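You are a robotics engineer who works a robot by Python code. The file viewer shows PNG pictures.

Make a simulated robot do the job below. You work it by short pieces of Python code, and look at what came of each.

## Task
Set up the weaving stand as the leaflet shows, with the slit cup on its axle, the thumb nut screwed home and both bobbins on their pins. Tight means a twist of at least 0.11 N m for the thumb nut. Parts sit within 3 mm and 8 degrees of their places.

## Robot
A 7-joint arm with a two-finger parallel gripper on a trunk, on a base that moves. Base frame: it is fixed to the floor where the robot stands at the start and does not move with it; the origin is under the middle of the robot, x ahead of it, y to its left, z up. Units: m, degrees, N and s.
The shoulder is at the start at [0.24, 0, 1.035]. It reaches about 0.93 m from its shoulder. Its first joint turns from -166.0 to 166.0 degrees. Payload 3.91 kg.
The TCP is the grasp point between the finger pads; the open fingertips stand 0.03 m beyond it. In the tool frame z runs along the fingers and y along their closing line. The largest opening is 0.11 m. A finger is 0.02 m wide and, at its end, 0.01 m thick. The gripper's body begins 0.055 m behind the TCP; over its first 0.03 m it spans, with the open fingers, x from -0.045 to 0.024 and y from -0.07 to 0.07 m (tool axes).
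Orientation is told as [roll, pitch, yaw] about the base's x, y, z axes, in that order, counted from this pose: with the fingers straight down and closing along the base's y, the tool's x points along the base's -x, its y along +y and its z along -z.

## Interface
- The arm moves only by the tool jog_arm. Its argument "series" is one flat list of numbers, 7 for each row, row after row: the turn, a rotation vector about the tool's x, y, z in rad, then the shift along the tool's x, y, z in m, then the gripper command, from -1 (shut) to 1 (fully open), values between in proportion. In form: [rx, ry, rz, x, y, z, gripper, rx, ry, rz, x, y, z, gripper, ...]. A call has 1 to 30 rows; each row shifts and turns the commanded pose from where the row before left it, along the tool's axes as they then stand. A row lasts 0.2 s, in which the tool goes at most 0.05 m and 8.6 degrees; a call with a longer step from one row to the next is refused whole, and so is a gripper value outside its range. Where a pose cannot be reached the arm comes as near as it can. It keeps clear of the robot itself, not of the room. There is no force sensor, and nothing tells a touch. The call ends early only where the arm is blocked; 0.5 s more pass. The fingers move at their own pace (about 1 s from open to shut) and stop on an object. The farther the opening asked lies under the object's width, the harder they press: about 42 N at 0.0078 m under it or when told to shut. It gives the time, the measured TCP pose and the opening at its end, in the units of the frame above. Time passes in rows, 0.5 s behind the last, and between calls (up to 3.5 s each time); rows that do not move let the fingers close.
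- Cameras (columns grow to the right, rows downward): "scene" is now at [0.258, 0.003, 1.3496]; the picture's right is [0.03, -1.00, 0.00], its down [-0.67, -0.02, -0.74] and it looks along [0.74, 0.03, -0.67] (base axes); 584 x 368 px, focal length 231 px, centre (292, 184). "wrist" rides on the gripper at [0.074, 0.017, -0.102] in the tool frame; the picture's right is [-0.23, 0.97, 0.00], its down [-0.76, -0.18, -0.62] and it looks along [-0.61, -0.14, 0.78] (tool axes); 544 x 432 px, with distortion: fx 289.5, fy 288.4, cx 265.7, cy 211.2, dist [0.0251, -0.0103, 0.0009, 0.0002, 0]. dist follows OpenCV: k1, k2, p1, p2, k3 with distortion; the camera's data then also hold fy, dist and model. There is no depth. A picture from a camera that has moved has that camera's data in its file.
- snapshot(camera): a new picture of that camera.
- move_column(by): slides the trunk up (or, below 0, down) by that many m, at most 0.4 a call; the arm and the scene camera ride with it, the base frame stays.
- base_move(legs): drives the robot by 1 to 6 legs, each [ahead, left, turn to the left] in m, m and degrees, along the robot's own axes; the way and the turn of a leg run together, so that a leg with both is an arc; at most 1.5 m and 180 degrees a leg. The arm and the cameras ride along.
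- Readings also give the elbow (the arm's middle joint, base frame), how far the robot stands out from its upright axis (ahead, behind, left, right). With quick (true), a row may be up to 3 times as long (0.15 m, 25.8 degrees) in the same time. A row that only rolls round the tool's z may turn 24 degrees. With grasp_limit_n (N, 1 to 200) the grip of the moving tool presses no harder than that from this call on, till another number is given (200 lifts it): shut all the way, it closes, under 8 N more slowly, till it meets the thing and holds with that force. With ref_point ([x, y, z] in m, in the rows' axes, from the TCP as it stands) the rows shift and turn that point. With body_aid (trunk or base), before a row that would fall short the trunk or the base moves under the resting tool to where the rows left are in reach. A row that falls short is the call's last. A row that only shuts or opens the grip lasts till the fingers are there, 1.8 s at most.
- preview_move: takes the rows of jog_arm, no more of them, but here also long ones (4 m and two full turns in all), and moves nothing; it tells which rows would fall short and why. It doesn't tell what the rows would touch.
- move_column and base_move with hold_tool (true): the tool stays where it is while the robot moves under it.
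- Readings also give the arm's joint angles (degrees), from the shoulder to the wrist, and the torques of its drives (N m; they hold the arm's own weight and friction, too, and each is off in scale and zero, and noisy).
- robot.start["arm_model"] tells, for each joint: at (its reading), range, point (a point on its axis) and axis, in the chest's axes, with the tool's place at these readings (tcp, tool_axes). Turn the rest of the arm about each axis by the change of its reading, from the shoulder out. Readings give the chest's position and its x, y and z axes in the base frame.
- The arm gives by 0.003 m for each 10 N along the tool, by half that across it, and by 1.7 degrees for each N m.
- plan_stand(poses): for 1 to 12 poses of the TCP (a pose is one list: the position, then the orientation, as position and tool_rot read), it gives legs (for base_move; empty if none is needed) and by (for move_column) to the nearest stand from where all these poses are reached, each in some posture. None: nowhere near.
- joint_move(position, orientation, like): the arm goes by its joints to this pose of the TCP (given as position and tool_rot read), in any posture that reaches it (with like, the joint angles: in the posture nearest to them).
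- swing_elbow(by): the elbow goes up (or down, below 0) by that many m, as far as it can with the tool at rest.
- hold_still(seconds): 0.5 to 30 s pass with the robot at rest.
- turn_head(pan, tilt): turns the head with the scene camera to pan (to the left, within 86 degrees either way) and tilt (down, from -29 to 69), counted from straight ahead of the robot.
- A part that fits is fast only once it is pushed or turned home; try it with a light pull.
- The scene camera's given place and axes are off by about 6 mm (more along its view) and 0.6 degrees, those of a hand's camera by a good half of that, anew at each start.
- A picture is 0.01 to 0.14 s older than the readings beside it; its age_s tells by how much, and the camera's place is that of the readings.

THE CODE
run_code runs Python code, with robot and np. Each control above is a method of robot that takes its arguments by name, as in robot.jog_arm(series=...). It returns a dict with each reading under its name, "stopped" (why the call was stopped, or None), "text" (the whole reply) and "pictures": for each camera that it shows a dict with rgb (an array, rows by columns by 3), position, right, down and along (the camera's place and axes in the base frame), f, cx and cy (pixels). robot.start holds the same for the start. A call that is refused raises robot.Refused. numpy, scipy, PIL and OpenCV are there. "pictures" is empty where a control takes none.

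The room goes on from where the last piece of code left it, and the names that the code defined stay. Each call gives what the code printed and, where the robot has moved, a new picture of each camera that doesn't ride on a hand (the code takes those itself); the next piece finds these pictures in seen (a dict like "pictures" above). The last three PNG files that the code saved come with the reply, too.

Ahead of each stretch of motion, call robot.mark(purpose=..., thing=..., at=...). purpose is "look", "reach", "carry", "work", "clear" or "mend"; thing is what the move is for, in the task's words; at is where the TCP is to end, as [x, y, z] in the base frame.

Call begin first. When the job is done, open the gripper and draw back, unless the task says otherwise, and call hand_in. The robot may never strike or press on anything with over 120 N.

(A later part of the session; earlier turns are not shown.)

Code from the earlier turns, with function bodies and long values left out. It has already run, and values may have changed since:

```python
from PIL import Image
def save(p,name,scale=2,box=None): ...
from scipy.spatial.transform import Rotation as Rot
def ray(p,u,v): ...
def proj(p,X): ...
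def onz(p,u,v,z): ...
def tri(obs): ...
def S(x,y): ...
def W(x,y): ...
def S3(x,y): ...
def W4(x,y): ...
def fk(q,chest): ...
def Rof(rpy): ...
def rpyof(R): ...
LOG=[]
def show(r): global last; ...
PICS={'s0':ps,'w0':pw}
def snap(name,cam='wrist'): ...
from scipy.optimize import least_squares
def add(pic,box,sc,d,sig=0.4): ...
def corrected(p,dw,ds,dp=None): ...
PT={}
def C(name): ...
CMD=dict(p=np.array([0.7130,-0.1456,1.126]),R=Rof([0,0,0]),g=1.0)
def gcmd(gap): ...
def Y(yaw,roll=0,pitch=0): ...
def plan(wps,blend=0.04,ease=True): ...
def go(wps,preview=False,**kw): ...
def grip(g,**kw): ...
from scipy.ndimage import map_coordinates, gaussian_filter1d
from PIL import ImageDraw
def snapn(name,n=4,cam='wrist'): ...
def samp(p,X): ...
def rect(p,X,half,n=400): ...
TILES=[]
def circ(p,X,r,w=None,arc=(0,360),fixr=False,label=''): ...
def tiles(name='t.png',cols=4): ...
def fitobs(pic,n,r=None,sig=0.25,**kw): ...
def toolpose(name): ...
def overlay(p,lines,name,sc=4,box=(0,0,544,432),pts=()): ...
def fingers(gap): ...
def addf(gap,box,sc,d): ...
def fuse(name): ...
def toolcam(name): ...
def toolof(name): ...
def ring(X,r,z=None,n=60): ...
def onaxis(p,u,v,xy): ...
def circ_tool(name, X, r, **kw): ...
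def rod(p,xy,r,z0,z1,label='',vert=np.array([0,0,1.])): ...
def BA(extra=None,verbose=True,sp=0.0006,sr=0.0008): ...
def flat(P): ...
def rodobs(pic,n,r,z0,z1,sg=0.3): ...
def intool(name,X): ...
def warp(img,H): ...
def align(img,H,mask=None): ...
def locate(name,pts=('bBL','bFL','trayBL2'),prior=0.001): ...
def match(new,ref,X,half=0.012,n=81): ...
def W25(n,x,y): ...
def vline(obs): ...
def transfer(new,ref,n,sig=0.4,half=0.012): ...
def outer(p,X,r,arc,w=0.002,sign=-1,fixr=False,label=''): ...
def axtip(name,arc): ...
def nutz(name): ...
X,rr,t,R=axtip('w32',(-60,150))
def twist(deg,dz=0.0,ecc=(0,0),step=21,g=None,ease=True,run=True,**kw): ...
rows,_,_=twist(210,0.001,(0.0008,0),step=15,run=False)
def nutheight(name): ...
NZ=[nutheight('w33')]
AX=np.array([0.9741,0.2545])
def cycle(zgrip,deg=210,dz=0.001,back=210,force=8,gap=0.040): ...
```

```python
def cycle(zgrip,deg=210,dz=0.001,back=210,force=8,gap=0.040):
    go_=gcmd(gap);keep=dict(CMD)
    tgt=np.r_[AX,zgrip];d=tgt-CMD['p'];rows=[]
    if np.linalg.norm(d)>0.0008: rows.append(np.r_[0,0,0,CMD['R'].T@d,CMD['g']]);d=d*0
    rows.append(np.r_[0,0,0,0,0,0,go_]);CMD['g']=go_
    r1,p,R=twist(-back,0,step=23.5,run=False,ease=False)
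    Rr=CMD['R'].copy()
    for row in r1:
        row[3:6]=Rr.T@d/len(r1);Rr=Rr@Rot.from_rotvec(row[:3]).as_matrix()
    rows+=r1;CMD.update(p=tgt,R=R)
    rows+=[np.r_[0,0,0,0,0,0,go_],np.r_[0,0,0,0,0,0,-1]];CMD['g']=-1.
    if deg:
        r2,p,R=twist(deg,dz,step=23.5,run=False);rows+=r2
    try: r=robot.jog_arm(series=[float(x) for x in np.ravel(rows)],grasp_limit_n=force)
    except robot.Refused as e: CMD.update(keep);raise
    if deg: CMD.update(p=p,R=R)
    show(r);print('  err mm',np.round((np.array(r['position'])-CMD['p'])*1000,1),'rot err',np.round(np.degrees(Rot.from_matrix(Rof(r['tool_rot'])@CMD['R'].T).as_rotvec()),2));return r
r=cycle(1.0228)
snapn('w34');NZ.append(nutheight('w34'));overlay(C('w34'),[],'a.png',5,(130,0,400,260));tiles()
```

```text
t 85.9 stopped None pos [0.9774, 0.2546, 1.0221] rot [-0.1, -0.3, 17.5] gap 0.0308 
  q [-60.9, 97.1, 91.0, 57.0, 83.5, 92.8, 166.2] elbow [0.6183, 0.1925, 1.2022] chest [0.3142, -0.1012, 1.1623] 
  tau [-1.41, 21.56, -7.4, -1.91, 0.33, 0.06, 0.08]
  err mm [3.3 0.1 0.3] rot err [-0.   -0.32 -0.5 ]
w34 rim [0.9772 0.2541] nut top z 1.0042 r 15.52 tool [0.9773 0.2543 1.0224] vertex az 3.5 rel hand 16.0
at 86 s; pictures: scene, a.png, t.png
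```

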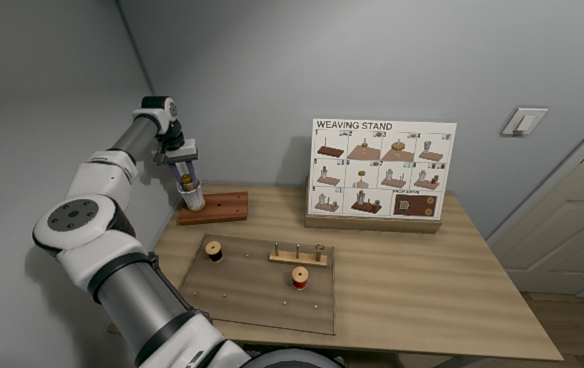

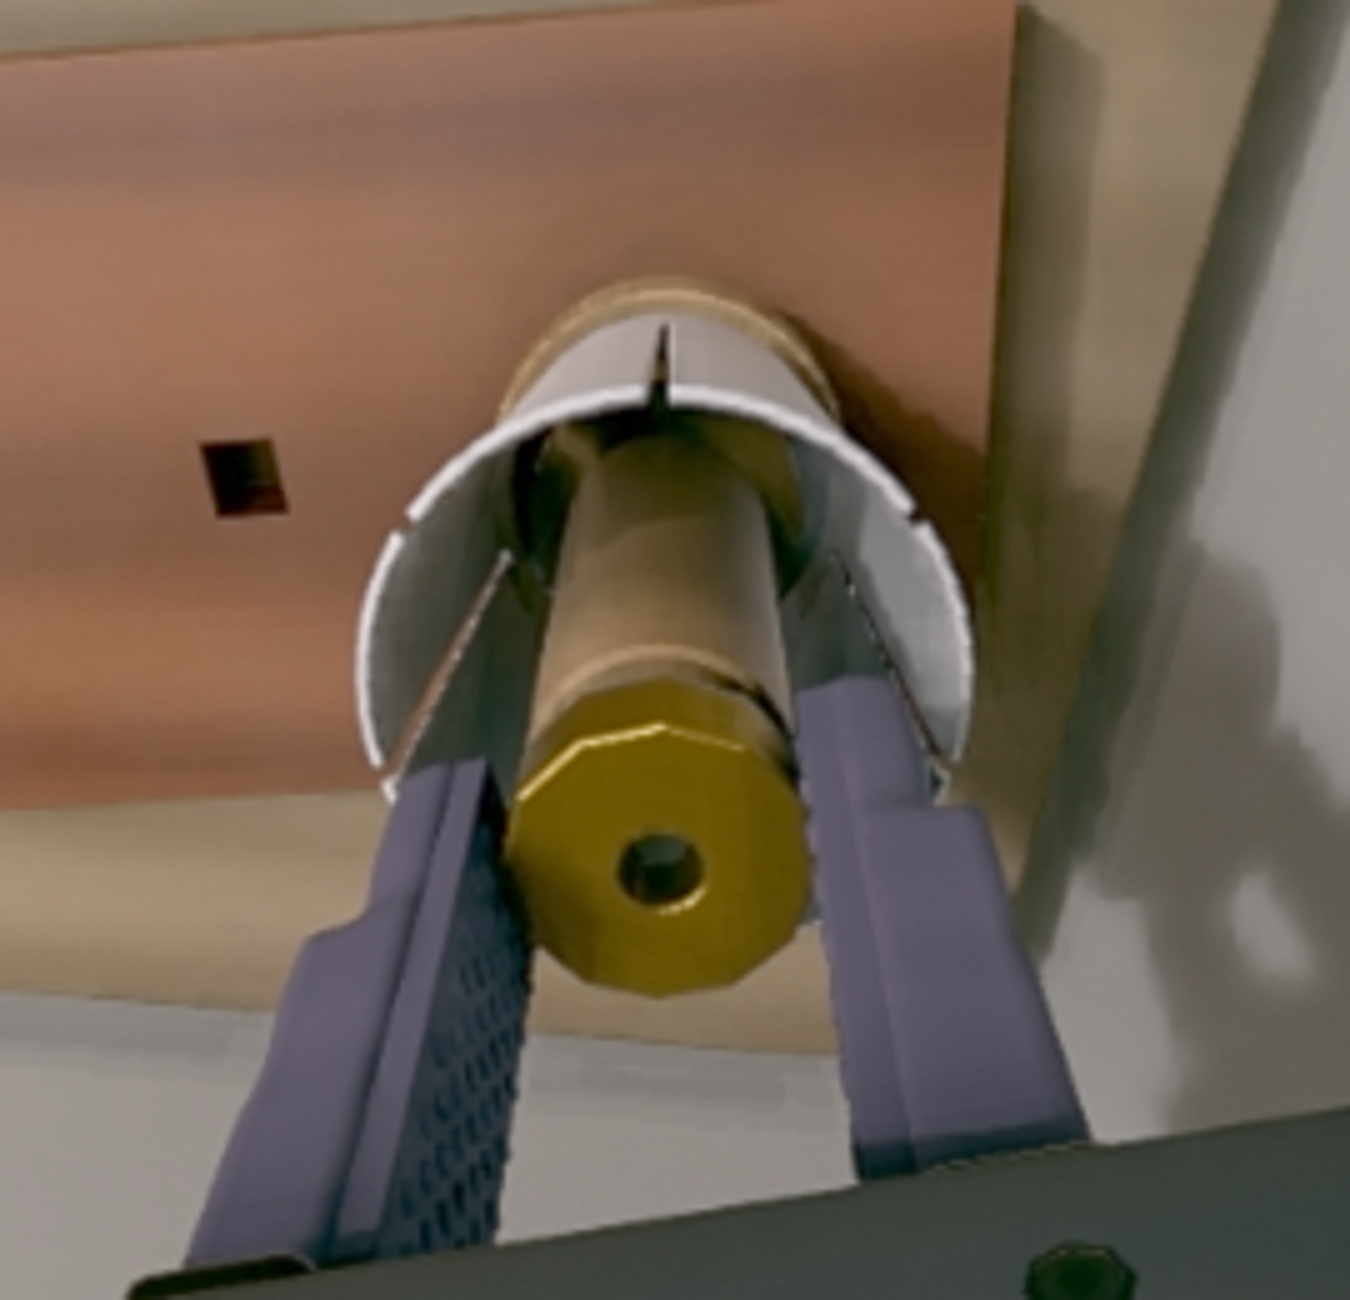

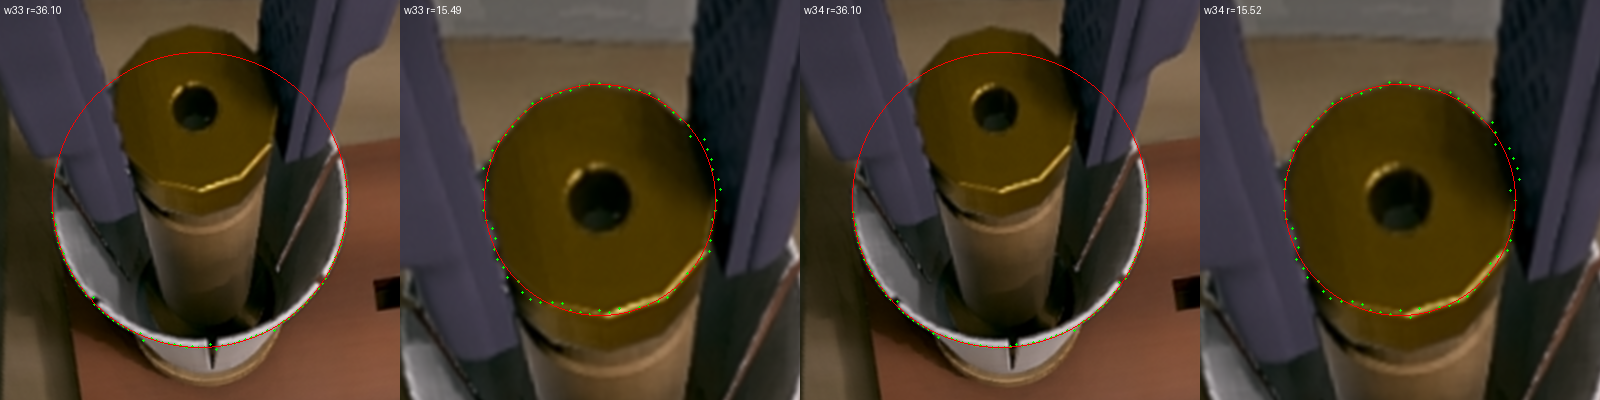

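```python
def boardyaw(name):
    c=C(name);sqd,cc=match(name,'w33',PT['sq'],0.012);X,rr,uv=outer(c,[0.9765,0.2538,0.968],0.0361,(95,280),fixr=True);TILES.pop()
    v=(PT['sq']+sqd-X)[:2];return np.degrees(np.arctan2(v[1],v[0]))
print('board',boardyaw('w33'),boardyaw('w34'))
k=35
for i in range(4):
    zg=CMD['p'][2]
    r=cycle(zg,dz=0.001)
    nm='w%d'%k;k+=1;snapn(nm,3);NZ.append(nutheight(nm));by=boardyaw(nm);print('  advance %.2f mm board %.2f'%((NZ[-2]-NZ[-1])*1000,by))
    if r['stopped'] or abs(r['joint torques'][6]-0.08)>0.08 or NZ[-2]-NZ[-1]<0.0004: break
TILES.clear();overlay(C(nm),[],'a.png',8,(200,60,330,220));print(np.array(NZ))
```

```text
board -81.2323678421759 -80.68569303137498
t 92.4 stopped None pos [0.9767, 0.2537, 1.0212] rot [0.0, -0.3, 17.8] gap 0.0308 
  q [-60.9, 97.0, 91.1, 57.2, 83.6, 92.7, 165.8] elbow [0.6196, 0.1941, 1.2019] chest [0.3142, -0.1011, 1.1623] 
  tau [-1.68, 21.83, -7.5, -0.95, 0.2, -0.11, 0.09]
  err mm [ 2.6 -0.8  0.4] rot err [ 0.09 -0.29 -0.2 ]
w35 rim [0.9762 0.254 ] nut top z 1.0034 r 15.50 tool [0.9763 0.2541 1.0214] vertex az 3.3 rel hand 15.5
  advance 0.86 mm board -80.54
t 99.0 stopped None pos [0.9759, 0.2523, 1.0198] rot [0.0, 0.0, 17.7] gap 0.0308 
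  q [-60.9, 96.9, 91.1, 57.0, 83.6, 92.8, 166.0] elbow [0.6174, 0.1945, 1.2029] chest [0.3142, -0.1014, 1.1623] 
  tau [-2.08, 22.6, -7.06, -2.0, 0.8, -0.14, 0.15]
  err mm [ 1.8 -2.2  0. ] rot err [ 0.   0.  -0.3]
w36 rim [0.976  0.2528] nut top z 1.0022 r 15.43 tool [0.976  0.2528 1.0193] vertex az 5.7 rel hand 18.0
  advance 1.18 mm board -80.56
t 105.6 stopped None pos [0.9757, 0.2522, 1.0194] rot [0.0, 0.1, 17.5] gap 0.0308 
  q [-60.7, 96.9, 91.2, 56.8, 83.6, 92.9, 166.4] elbow [0.6209, 0.1937, 1.203] chest [0.314, -0.1014, 1.1623] 
  tau [-1.85, 22.43, -7.42, -2.24, 0.85, -0.83, 0.11]
  err mm [ 1.6 -2.3  0.6] rot err [-0.03  0.1  -0.5 ]
w37 rim [0.9762 0.2527] nut top z 1.0022 r 15.16 tool [0.9759 0.2525 1.0193] vertex az 5.8 rel hand 18.3
  advance 0.02 mm board -80.59
[1.0052 1.0042 1.0034 1.0022 1.0022]
at 106 s; pictures: scene, a.png
```

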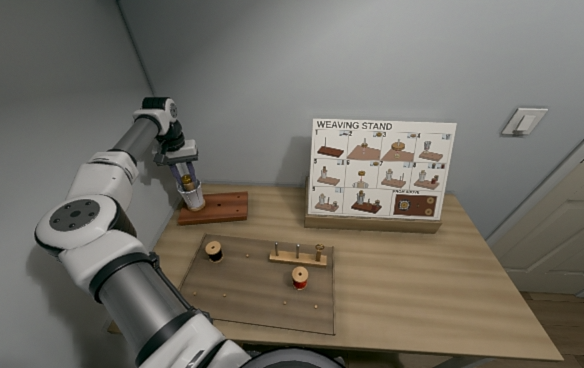

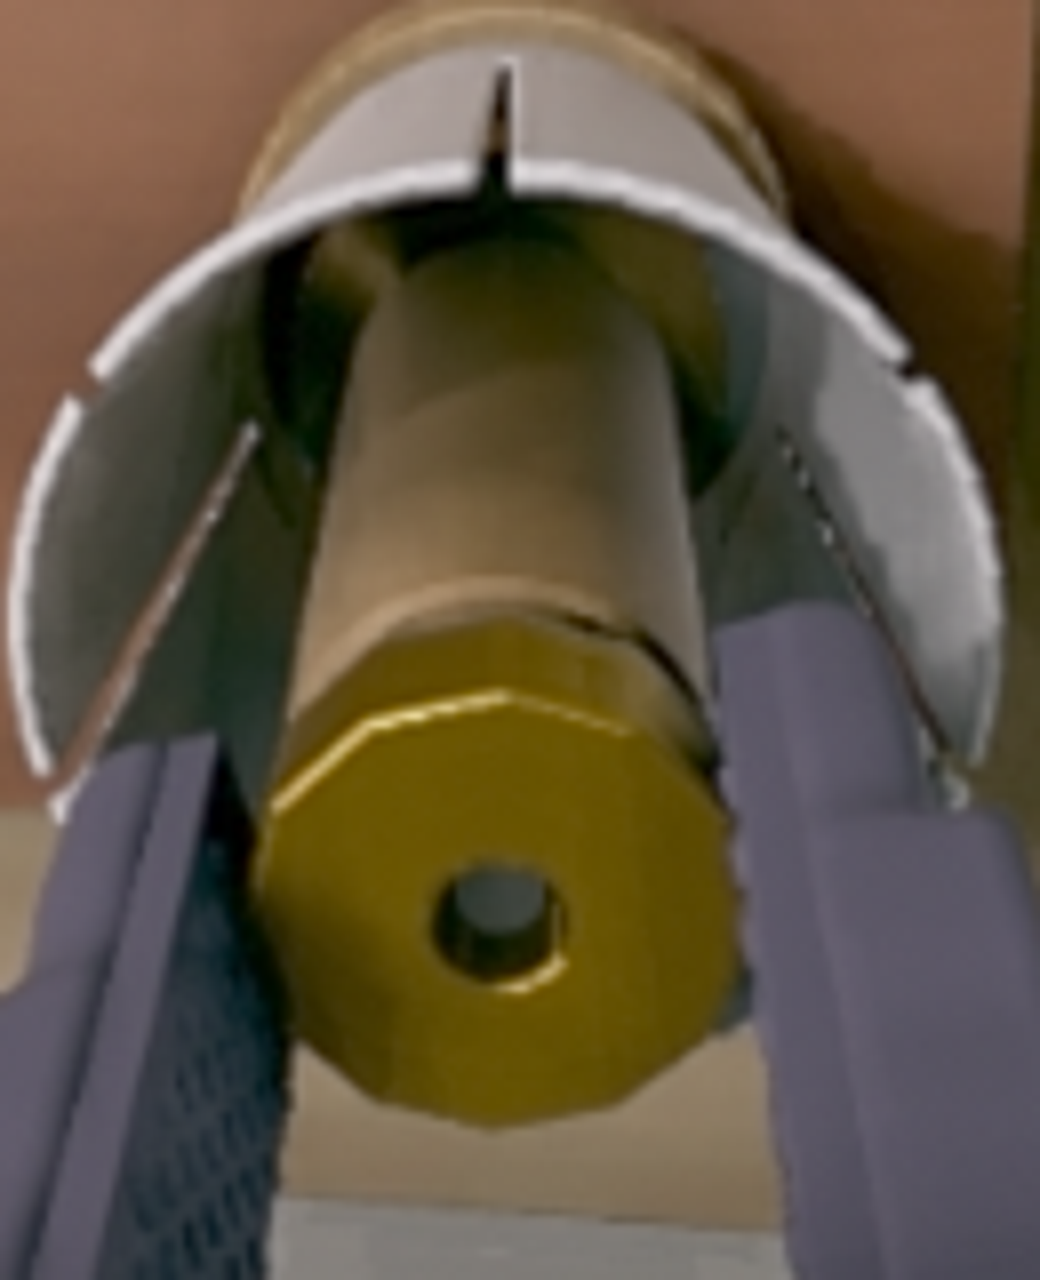

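```python
ims=[]
for nm in ['w33','w34','w35','w36','w37']:
    im=Image.fromarray(np.clip(255*(PICS[nm]['rgb']/255)**0.6,0,255).astype(np.uint8)).crop((226,120,298,205)).resize((576,680),Image.BICUBIC);ImageDraw.Draw(im).text((5,5),nm);ims.append(im)
o=Image.new('RGB',(576*3,680*2))
for i,im in enumerate(ims): o.paste(im,(576*(i%3),680*(i//3)))
o.save('a.png')
for nm in ['w33','w34','w35','w36','w37']:
    c=C(nm);t,R=toolof(nm);H,rr,uv=circ(c,[0.9765,0.2535,t[2]-0.018],0.0045,w=0.0012);print(nm,np.round(uv,2),round(rr*1000,2),'sq',np.round(match(nm,'w33',PT['sq'])[0]*1000,1))
TILES.clear()
```

```text
w33 [261.15 173.03] 4.27 sq [0. 0. 0.]
w34 [261.57 173.73] 4.24 sq [1.5 1.  0. ]
w35 [261.57 173.8 ] 4.25 sq [0.7 1.1 0. ]
w36 [261.73 175.09] 4.25 sq [0.5 0.  0. ]
w37 [261.93 175.15] 4.29 sq [ 0.6 -0.1  0. ]
at 106 s; pictures: a.png
```

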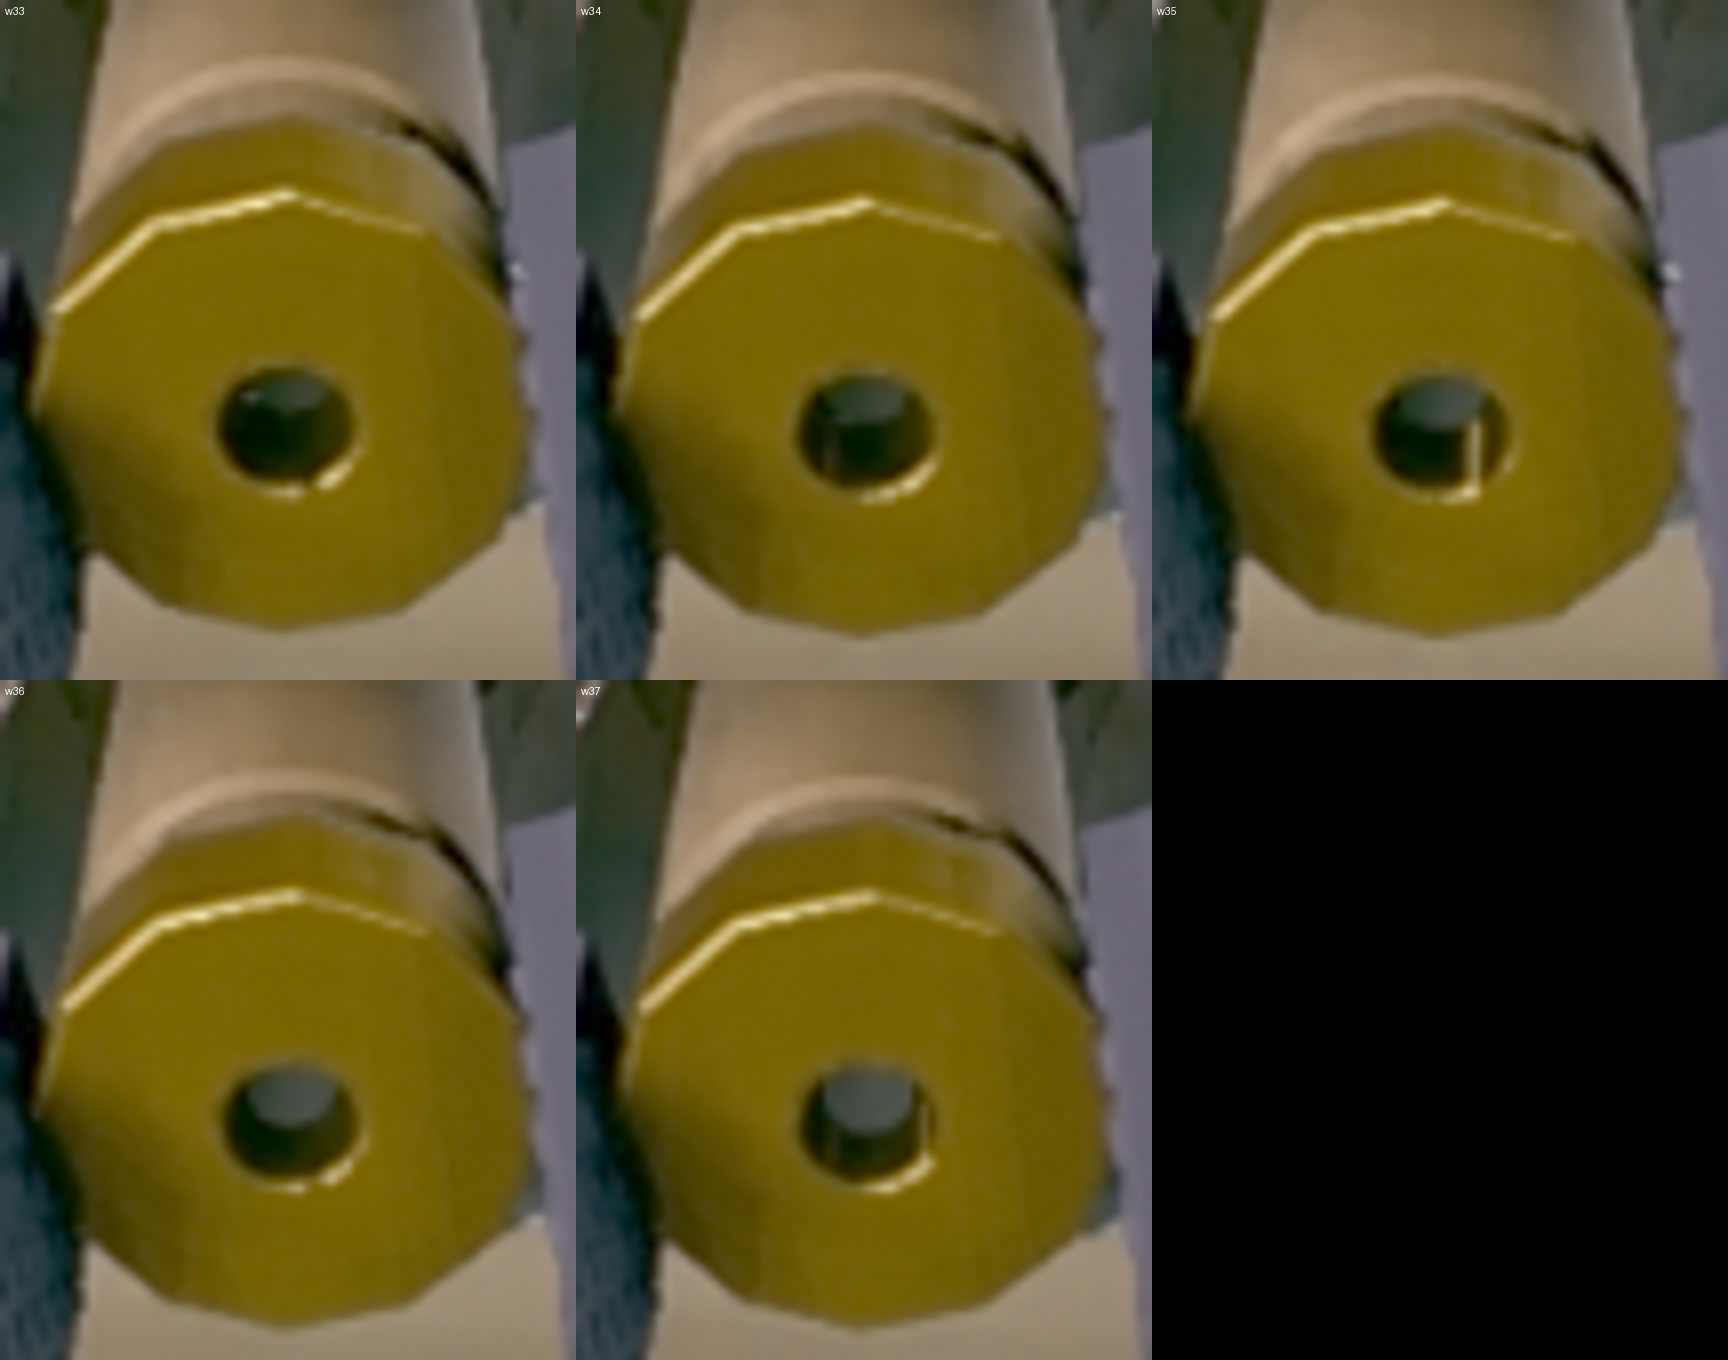

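```python
AX=np.array([0.9737,0.2542])
def strip(names):
    o=Image.new('RGB',(576*3,680*((len(names)+2)//3)))
    for i,nm in enumerate(names):
        im=Image.fromarray(np.clip(255*(PICS[nm]['rgb']/255)**0.6,0,255).astype(np.uint8)).crop((226,120,298,205)).resize((576,680),Image.BICUBIC);ImageDraw.Draw(im).text((5,5),nm);o.paste(im,(576*(i%3),680*(i//3)))
    o.save('a.png')
names=['w37'];zg=CMD['p'][2]+0.0025
for i in range(4):
    r=cycle(zg,dz=0.0007);zg=CMD['p'][2]
    nm='w%d'%k;k+=1;names.append(nm);snapn(nm,3);NZ.append(nutheight(nm));by=boardyaw(nm);print('  advance %.2f mm board %.2f'%((NZ[-2]-NZ[-1])*1000,by))
    if r['stopped'] or abs(r['joint torques'][6]-0.08)>0.085 or abs(by+80.6)>1.5: break
TILES.clear();strip(names);print(np.array(NZ))
```

```text
t 112.2 stopped None pos [0.9764, 0.2529, 1.0196] rot [-0.1, -0.1, 17.6] gap 0.0308 
  q [-60.8, 96.9, 91.0, 56.9, 83.5, 92.8, 166.1] elbow [0.6181, 0.1954, 1.2038] chest [0.3142, -0.1011, 1.1623] 
  tau [-1.06, 21.36, -7.46, -1.48, 0.25, 0.02, 0.08]
  err mm [ 2.7 -1.3 -1. ] rot err [-0.06 -0.13 -0.4 ]
w38 rim [0.9764 0.2529] nut top z 1.0007 r 15.54 tool [0.9768 0.253  1.0203] vertex az 2.7 rel hand 15.1
  advance 1.53 mm board -80.48
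t 118.7 stopped None pos [0.9754, 0.253, 1.0192] rot [0.0, -0.1, 17.6] gap 0.0306 
  q [-61.0, 96.9, 91.1, 57.3, 83.6, 92.7, 165.9] elbow [0.6193, 0.1922, 1.201] chest [0.3142, -0.1011, 1.1623] 
  tau [-1.25, 21.59, -7.19, -0.98, 0.23, 0.03, 0.17]
  err mm [ 1.7 -1.2 -0.7] rot err [ 0.03 -0.1  -0.4 ]
w39 rim [0.9756 0.2534] nut top z 1.0005 r 15.54 tool [0.9752 0.2532 1.0198] vertex az 2.4 rel hand 14.8
  advance 0.18 mm board -80.50
[1.0052 1.0042 1.0034 1.0022 1.0022 1.0007 1.0005]
at 119 s; pictures: scene, a.png
```

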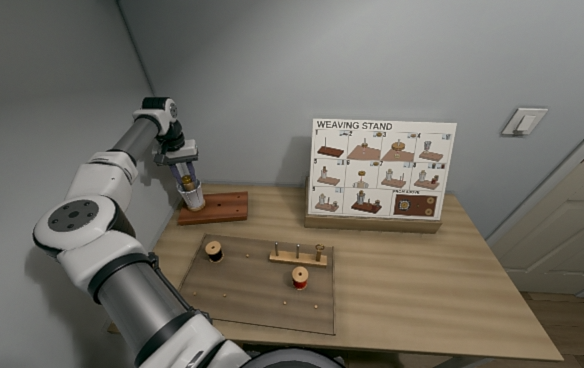

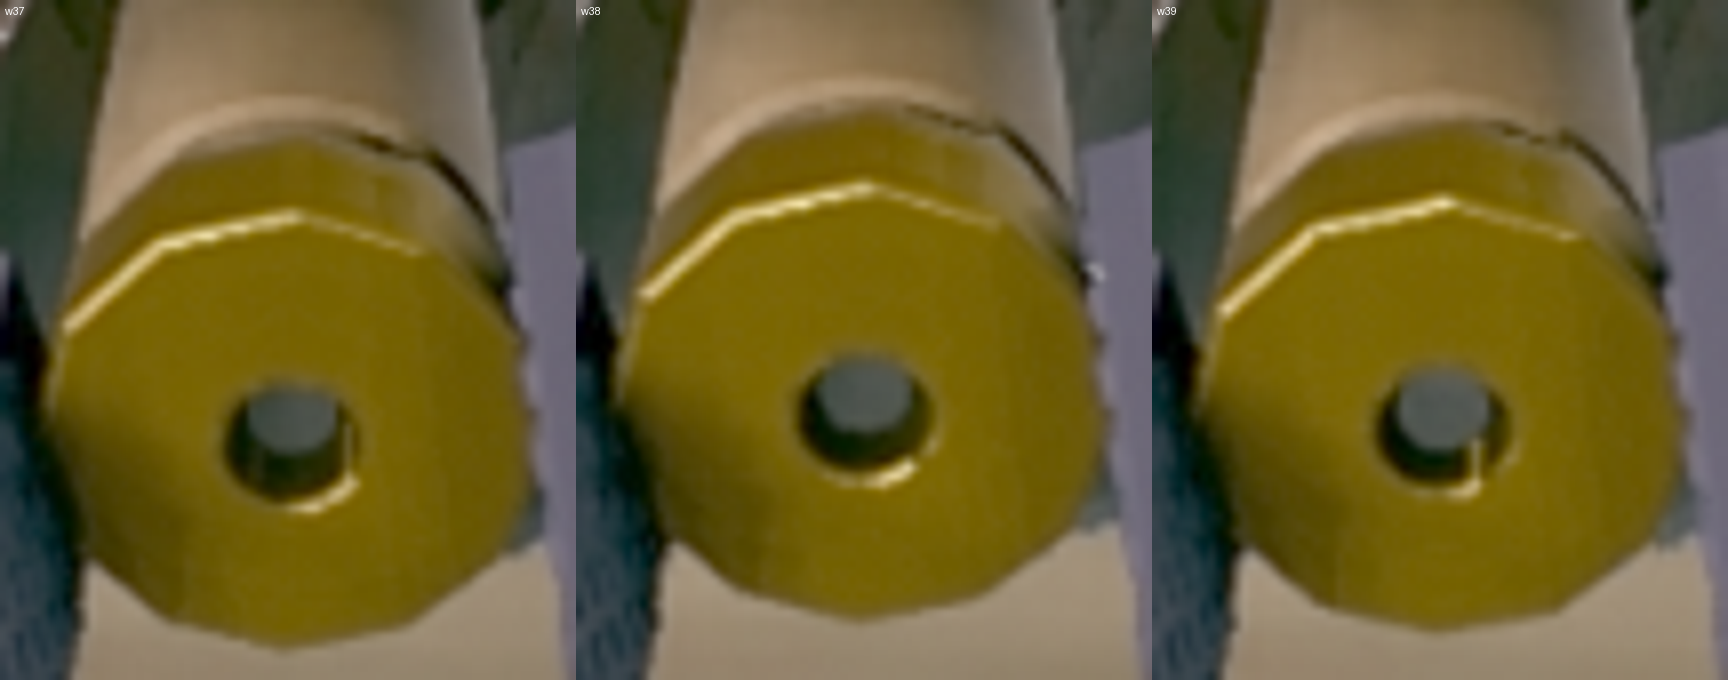

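```python
def tau7(n=2):
    v=[last['joint torques'][6]]+[robot.hold_still(seconds=0.5)['joint torques'][6] for _ in range(n)];print('  tau7',v);return float(np.mean(v))
print('baseline',np.mean([l['joint torques'][6] for l in LOG[:45]]),np.std([l['joint torques'][6] for l in LOG[:45]]))
names=['w39']
if tau7()<0.15:
  for i in range(3):
    r=cycle(zg,dz=0.0007);zg=CMD['p'][2]
    nm='w%d'%k;k+=1;names.append(nm);snapn(nm,3);NZ.append(nutheight(nm));by=boardyaw(nm);print('  advance %.2f mm board %.2f'%((NZ[-2]-NZ[-1])*1000,by))
    if r['stopped'] or abs(by+80.6)>1.5: break
    if abs(r['joint torques'][6]-0.08)>0.075 and abs(tau7()-0.08)>0.06: break
TILES.clear();strip(names);print(np.array(NZ))
```

```text
baseline 0.07755555555555554 0.028374915021355317
  tau7 [0.17, 0.09, 0.08]
t 126.7 stopped None pos [0.9759, 0.2525, 1.0193] rot [0.2, -0.1, 17.7] gap 0.0309 
  q [-60.9, 96.9, 91.2, 57.2, 83.6, 92.7, 165.8] elbow [0.6188, 0.1974, 1.2006] chest [0.3141, -0.1011, 1.1623] 
  tau [-0.74, 21.79, -7.06, -1.33, 0.24, 0.09, 0.13]
  err mm [ 2.2 -1.7  0.1] rot err [ 0.22 -0.03 -0.3 ]
w40 rim [0.9767 0.2528] nut top z 1.0009 r 15.53 tool [0.9763 0.2527 1.0196] vertex az 2.6 rel hand 14.9
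  advance -0.41 mm board -80.66
t 133.4 stopped None pos [0.9752, 0.2533, 1.0184] rot [0.2, -0.1, 17.6] gap 0.0309 
  q [-61.1, 96.4, 90.7, 57.6, 84.4, 92.7, 165.9] elbow [0.6181, 0.196, 1.2027] chest [0.3148, -0.1003, 1.1619] 
  tau [-0.23, 21.07, -7.76, -1.14, 0.05, -0.03, 0.09]
  err mm [ 1.5 -0.9 -0.1] rot err [ 0.22 -0.03 -0.4 ]
w41 rim [0.9759 0.2533] nut top z 1.0006 r 15.42 tool [0.9749 0.253  1.0185] vertex az 3.4 rel hand 15.8
  advance 0.24 mm board -80.94
t 140.7 stopped None pos [0.9754, 0.253, 1.0184] rot [0.1, 0.1, 17.7] gap 0.0309 
  q [-60.8, 96.5, 91.0, 57.1, 84.1, 92.8, 165.9] elbow [0.6211, 0.1936, 1.2026] chest [0.3148, -0.1002, 1.1619] 
  tau [-0.14, 21.06, -7.65, -0.92, 0.0, -0.28, 0.08]
  err mm [ 1.7 -1.2  0.6] rot err [ 0.06  0.13 -0.3 ]
w42 rim [0.9765 0.2539] nut top z 1.0004 r 15.47 tool [0.9757 0.2536 1.0173] vertex az 2.8 rel hand 15.1
  advance 0.21 mm board -81.30
[1.0052 1.0042 1.0034 1.0022 1.0022 1.0007 1.0005 1.0009 1.0006 1.0004]
at 141 s; pictures: scene, a.png
```

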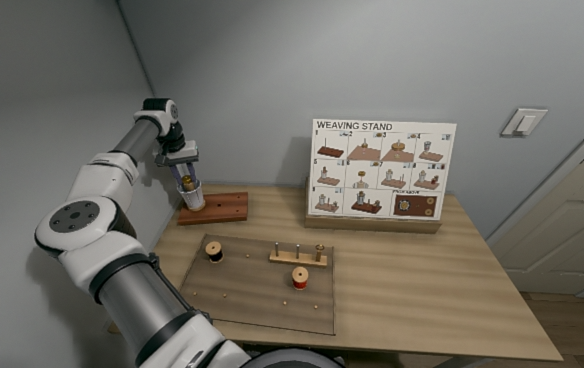

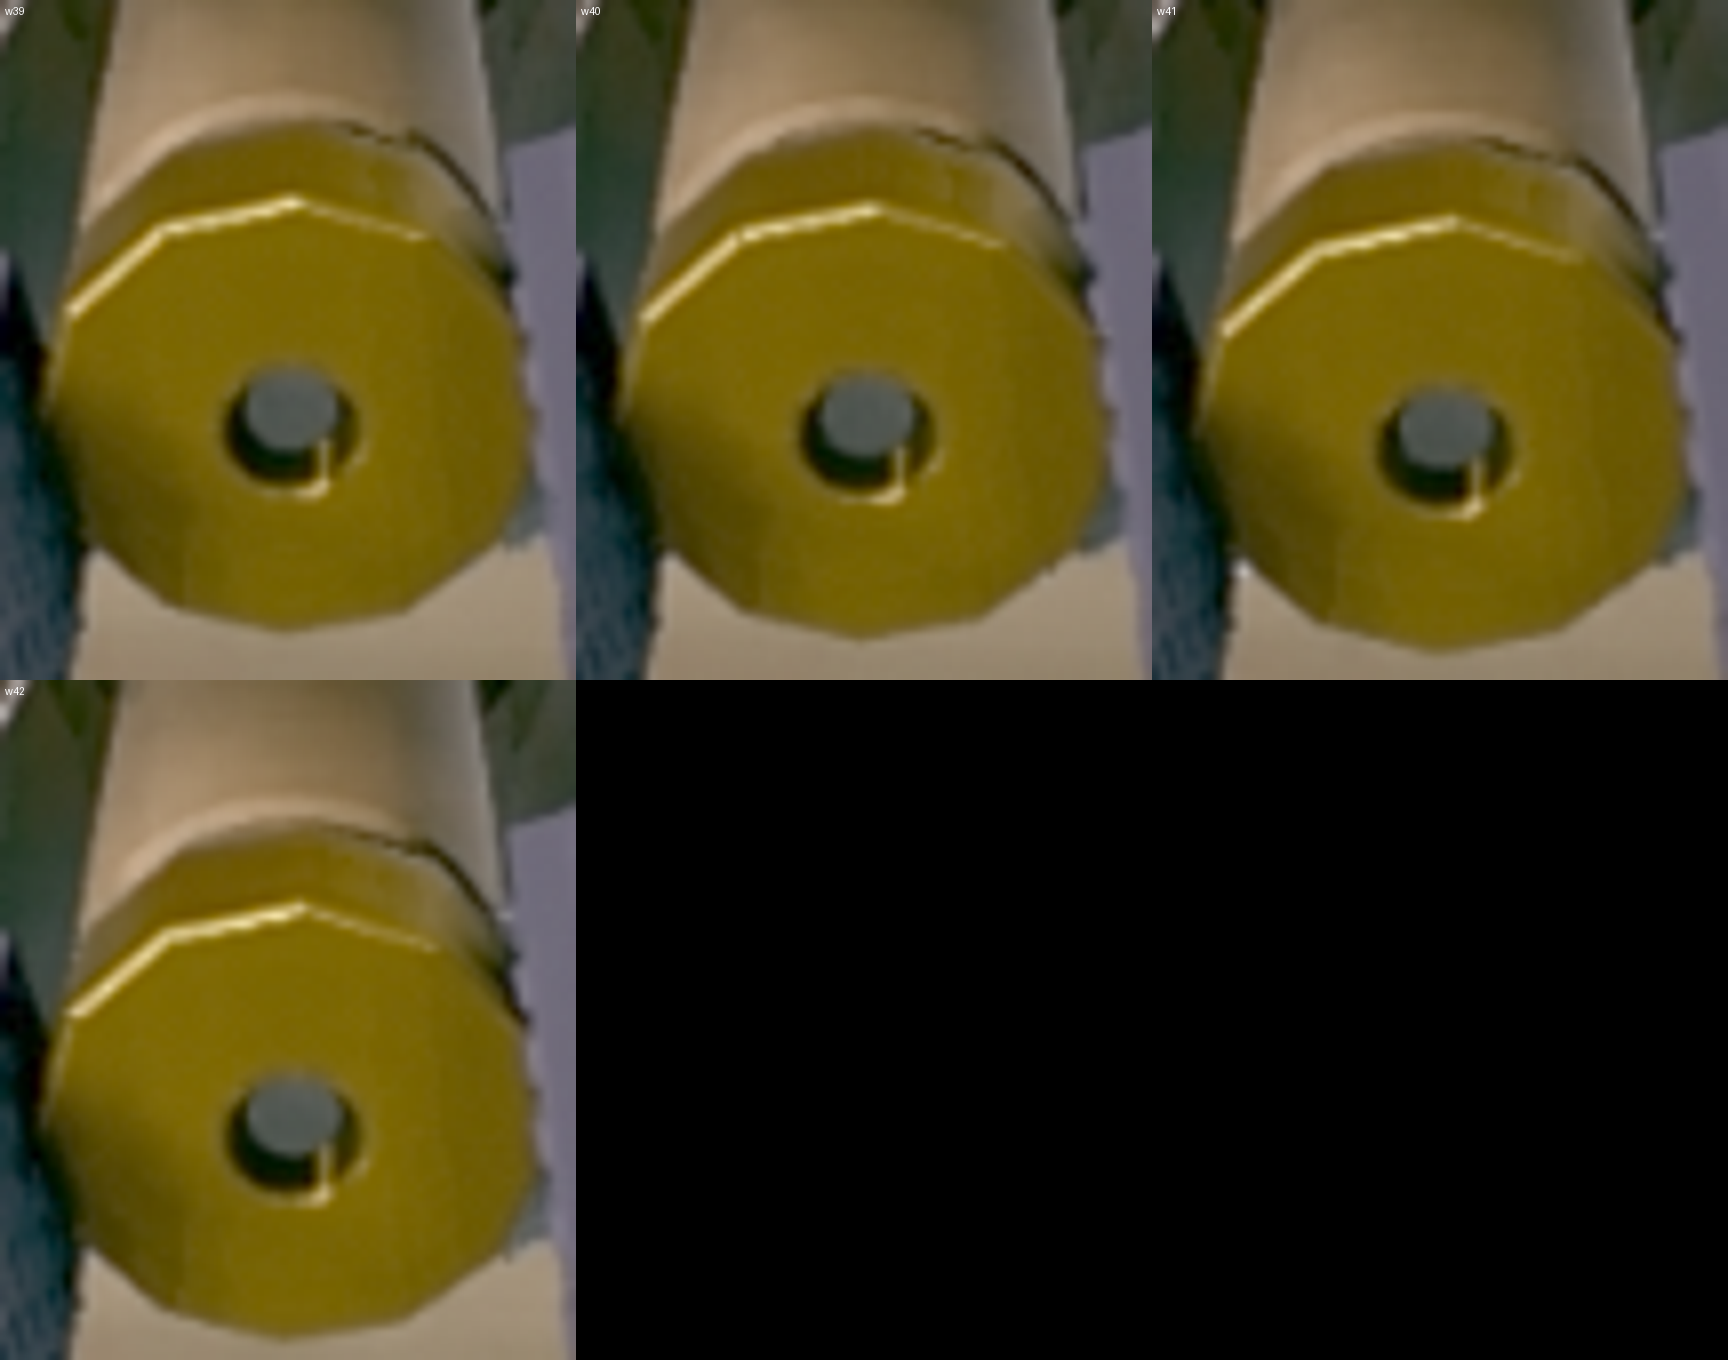

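```python
def poly(X,r,z,ph): 
    a=np.radians(ph+np.arange(13)*30);return np.stack([X[0]+r*np.cos(a),X[1]+r*np.sin(a),np.full(13,z)],1)
def profile(name,X,r,az,z0,z1,half=8):
    c=C(name);zs=np.linspace(z0,z1,301);a=np.radians(az+np.linspace(-half,half,401))
    P=np.stack([X[0]+r*np.cos(a)[None,:]+0*zs[:,None],X[1]+r*np.sin(a)[None,:]+0*zs[:,None],zs[::-1,None]+0*a[None,:]],-1)
    im=Image.fromarray(np.clip(255*(np.clip(samp(c,P),0,255)/255)**0.6,0,255).astype(np.uint8)).resize((500,900),Image.BICUBIC);d=ImageDraw.Draw(im)
    for z in np.arange(np.ceil(z0*500)/500,z1,0.002): y=(z1-z)/(z1-z0)*900;d.line([0,y,20,y],fill=(0,255,0));d.text((22,y-5),'%.3f'%z,fill=(0,255,0))
    d.text((200,5),name,fill=(255,0,0));return im
o=Image.new('RGB',(1500,900))
X42,_,_=circ(C('w42'),[0.9765,0.2539,1.0004],0.0155,w=0.0016);X27,_,_=circ(C('w27'),PT['nut'],0.0155,w=0.0016);t28,R28=toolof('w28')
o.paste(profile('w42',X42,0.016,184,0.975,1.005,50),(0,0));o.paste(profile('w27',X27,0.016,-11,0.8365,0.8665,50),(500,0));o.paste(profile('w28',t28+R28@[0.0007,-0.0002,0.0176],0.016,-8,0.8365,0.8665,50),(1000,0));o.save('a.png');TILES.clear()
def edgeang(name,P0,P1,w=0.004):
    c=C(name);P0=np.array(P0);P1=np.array(P1);u=(P1-P0)/np.linalg.norm(P1-P0);n=np.array([-u[1],u[0],0]);s=np.linspace(0,1,40);ws=np.linspace(-w,w,81)
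    I=samp(c,P0+s[:,None,None]*(P1-P0)+ws[None,:,None]*n);ch=I[...,0]-I[...,1];g=np.abs(gaussian_filter1d(ch,2,axis=1,order=1,mode='nearest'));off=ws[g.argmax(1)]
    s_=s*np.linalg.norm(P1-P0);f_=least_squares(lambda x:(x[0]+x[1]*s_-off)/0.0002,[0,0],loss='cauchy',x_scale=1e-3).x
    return np.degrees(np.arctan2(u[1],u[0])+f_[1]),f_[0]
for nm in ['w33','w35','w37','w39','w40','w41','w42']:
    a=PT['bFL'];b=PT['bFR'];print(nm,np.round(edgeang(nm,a+(b-a)*0.05,a+(b-a)*0.55),4),PICS[nm]['rot'])
```

```text
w33 [-84.7822   0.0023] [ 0.  -0.1 18.2]
w35 [-82.1735   0.0005] [ 0.  -0.3 17.8]
w37 [-81.4676  -0.0007] [ 0.   0.1 17.5]
w39 [-81.7825  -0.0008] [ 0.  -0.1 17.6]
w40 [-81.848    0.0001] [ 0.2 -0.1 17.7]
w41 [-81.9546  -0.0006] [ 0.2 -0.1 17.6]
w42 [-81.7372  -0.0005] [ 0.1  0.1 17.7]
at 141 s; pictures: a.png
```

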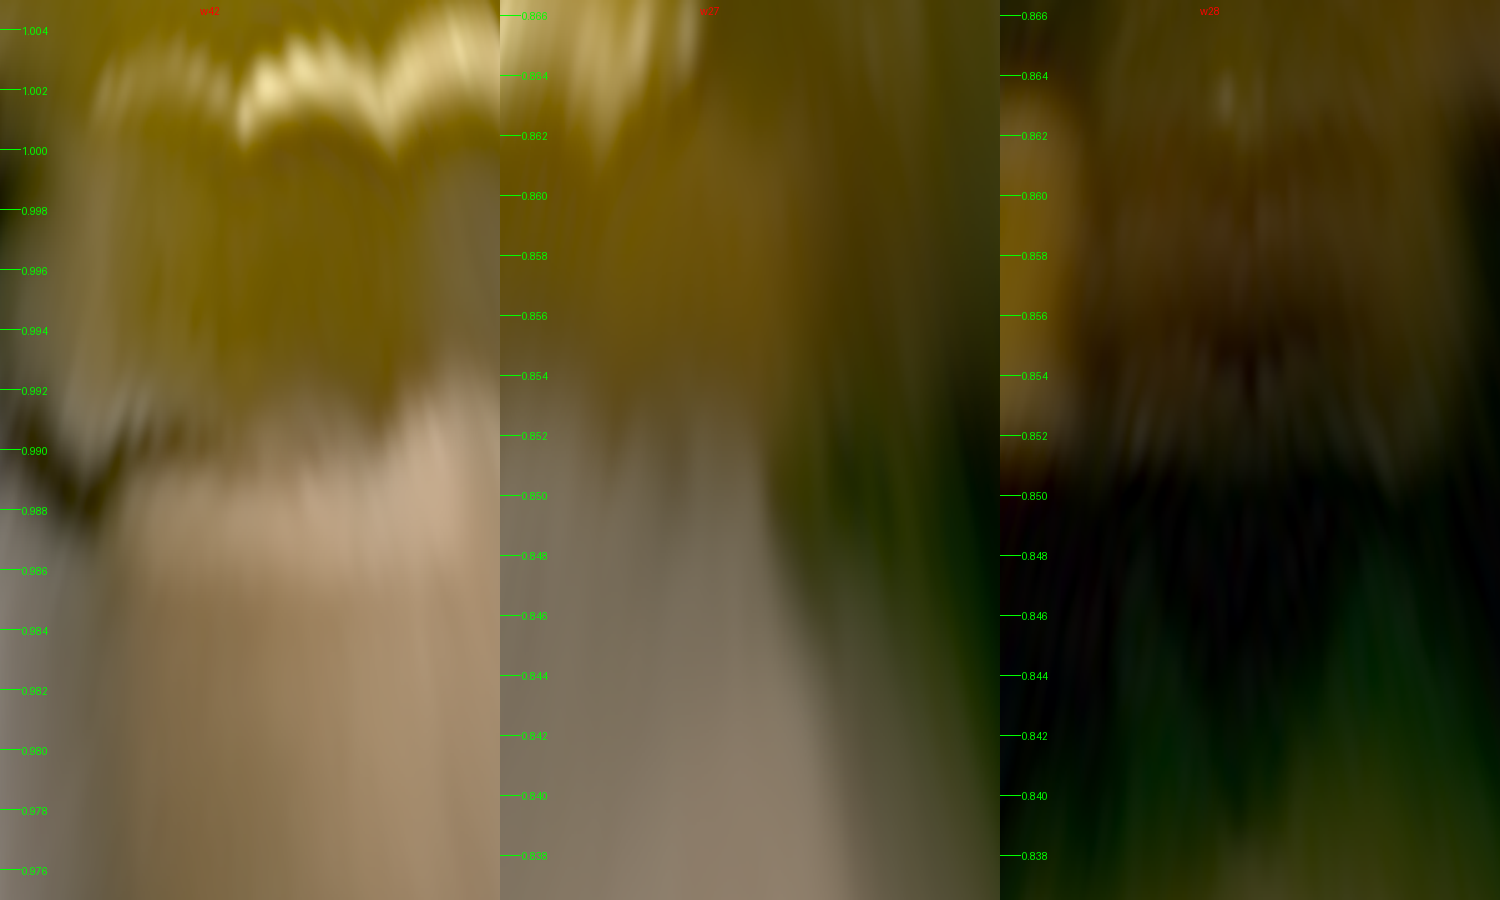

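```python
r=cycle(1.0196,deg=0,back=60,force=20)
t0_=tau7(1)
snapn('w43',3);fuse('w43')
r=twist(6,step=2,ease=False);t1_=tau7(2)
snapn('w44',3);fuse('w44')
def phase(name):
    c=C(name);t,R=toolof(name);H,r2,uv=circ(c,[t[0],t[1],1.0004],0.0155,w=0.002);TILES.pop()
    ang=np.radians(np.arange(0,360,1.));D=np.stack([np.cos(ang),np.sin(ang),0*ang],1);rs=np.linspace(0.0142,0.0168,53)
    I=samp(c,H+D[:,None,:]*rs[None,:,None]);g=np.linalg.norm(gaussian_filter1d(I,2,axis=1,order=1,mode='nearest'),axis=2);rad=rs[g.argmax(1)]
    m=(np.abs((np.degrees(ang)-PICS[name]['rot'][2]+180)%360-180)<45);ph=np.degrees(np.angle(((rad-rad[m].mean())*np.exp(12j*ang))[m].sum()))/12
    print(name,'yaw',PICS[name]['rot'][2],'vertex az %.1f'%(ph%30),'rel hand %.1f'%((ph-PICS[name]['rot'][2])%30))
phase('w42');phase('w43');phase('w44');strip(['w42','w43','w44'])
```

```text
t 144.1 stopped None pos [0.9773, 0.2531, 1.0189] rot [-0.1, -0.2, 78.0] gap 0.0304 
  q [-61.1, 97.5, 92.4, 57.6, 82.6, 91.7, 105.5] elbow [0.6181, 0.1945, 1.2072] chest [0.3152, -0.1002, 1.1619] 
  tau [-2.09, 21.08, -6.72, -1.19, 0.02, 0.82, 0.02]
  err mm [ 3.6 -1.1 -0.7] rot err [ 0.17 -0.14 -0.  ]
  tau7 [0.02, 0.06]
t 145.4 stopped None pos [0.9774, 0.2534, 1.0196] rot [-0.1, -0.4, 72.6] gap 0.031 
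  q [-61.0, 97.4, 92.3, 57.4, 82.7, 91.8, 110.9] elbow [0.6181, 0.1945, 1.2072] chest [0.315, -0.1003, 1.1619] 
  tau [-1.36, 20.82, -7.16, -1.23, 0.1, 0.76, 0.38]
  err mm [ 3.7 -0.8  0. ] rot err [ 0.35 -0.22  0.6 ]
  tau7 [0.38, 0.42, 0.41]
w42 yaw 17.7 vertex az 1.3 rel hand 13.6
w43 yaw 78.0 vertex az 2.3 rel hand 14.3
w44 yaw 72.6 vertex az 29.8 rel hand 17.2
at 146 s; pictures: scene, a.png
```

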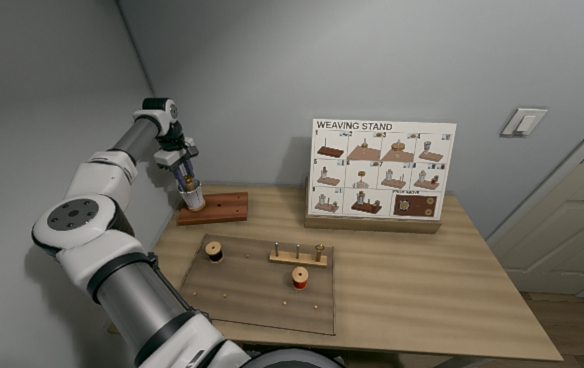

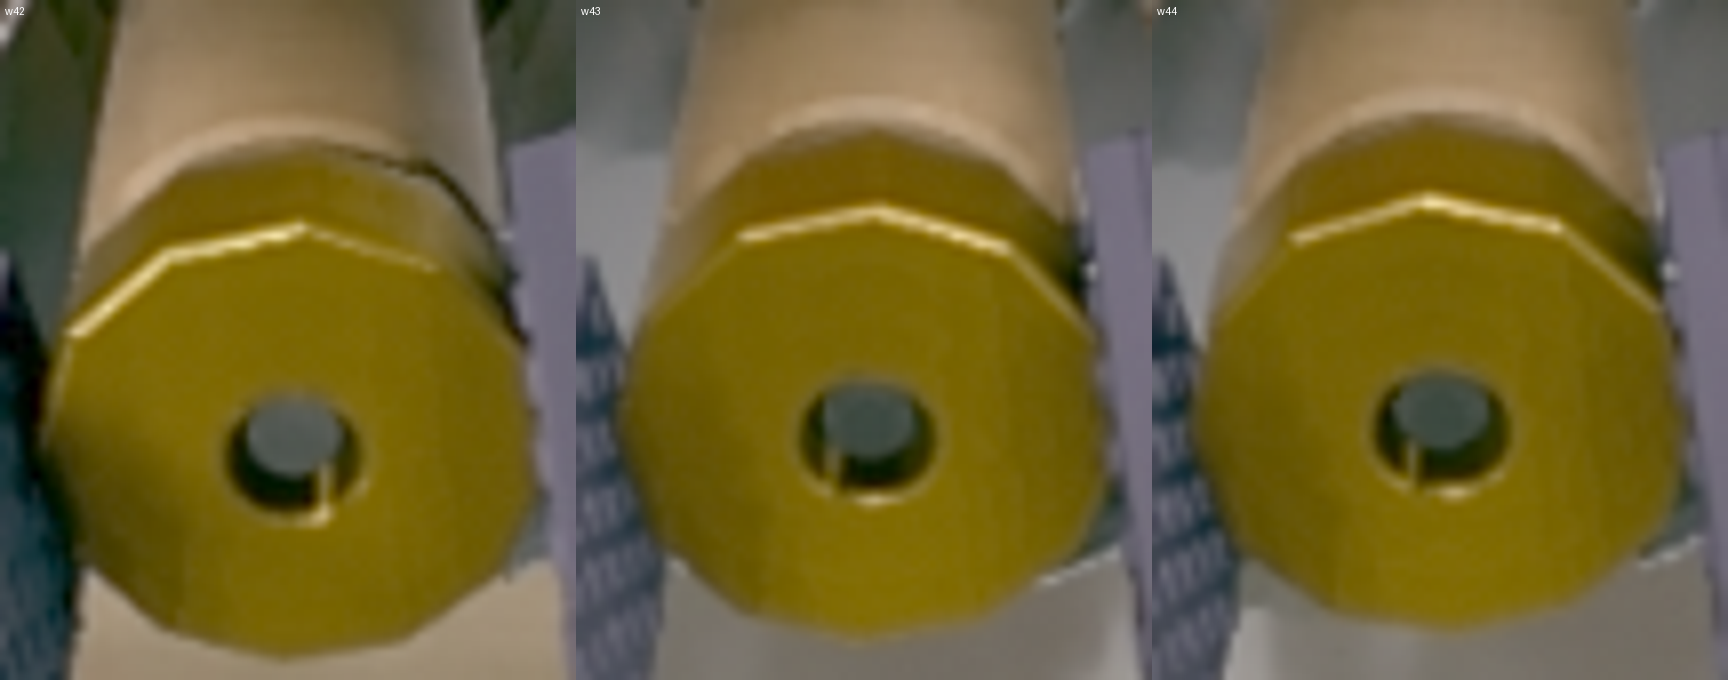

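```python
robot.mark(purpose='clear',thing='thumb nut',at=[0.976,0.254,1.06])
r=grip(gcmd(0.042))
snapn('w45',3);fuse('w45');phase('w45')
robot.mark(purpose='reach',thing='pin',at=[0.796,-0.046,0.934])
wp=[dict(p=[AX[0],AX[1],1.062],b=0.02),dict(p=[0.83,0.0,1.03],R=Y(98),g=gcmd(0.03),b=0.04),dict(p=[0.7945,-0.0455,0.975],R=Y(98),v=0.03)]
r=go(wp)
snapn('w46');fuse('w46');overlay(C('w46'),[],'a.png',2.5,pts=[PT[n] for n in ['pin1t','pin1b','h1','h2','sq']])
overlay(C('w46'),[],'b.png',10,(220,70,310,180));print(toolof('w46'))
```

```text
t 147.1 stopped None pos [0.9755, 0.2514, 1.0186] rot [0.2, -0.1, 71.7] gap 0.0418 
  q [-60.9, 97.4, 92.3, 57.4, 82.7, 92.1, 111.8] elbow [0.6181, 0.1945, 1.2072] chest [0.3149, -0.1003, 1.1619] 
  tau [-0.86, 21.76, -7.36, -1.61, 0.14, 0.07, 0.11]
  err mm [ 1.8 -2.8 -1. ]
w45 yaw 71.7 vertex az 29.7 rel hand 18.0
t 149.9 stopped None pos [0.795, -0.045, 0.9743] rot [-0.2, -0.3, 97.6] gap 0.0297 
  q [-71.6, 101.0, 92.7, 127.2, 83.2, 81.4, 27.5] elbow [0.5596, 0.2249, 1.2296] chest [0.3155, -0.0998, 1.1633] 
  tau [-0.45, 11.96, -7.81, -1.73, 0.19, -0.13, 0.03]
  rows 12 cmd [ 0.7945 -0.0455  0.975 ] err mm [ 0.5  0.5 -0.7] rot err [ 0.32 -0.16 -0.4 ]
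(array([ 0.7949, -0.0455,  0.9745]), array([[ 0.1318, -0.9913,  0.0063],
       [-0.9913, -0.1318,  0.0065],
       [-0.0056, -0.0071, -1.    ]]))
at 150 s; pictures: scene, a.png, b.png
```

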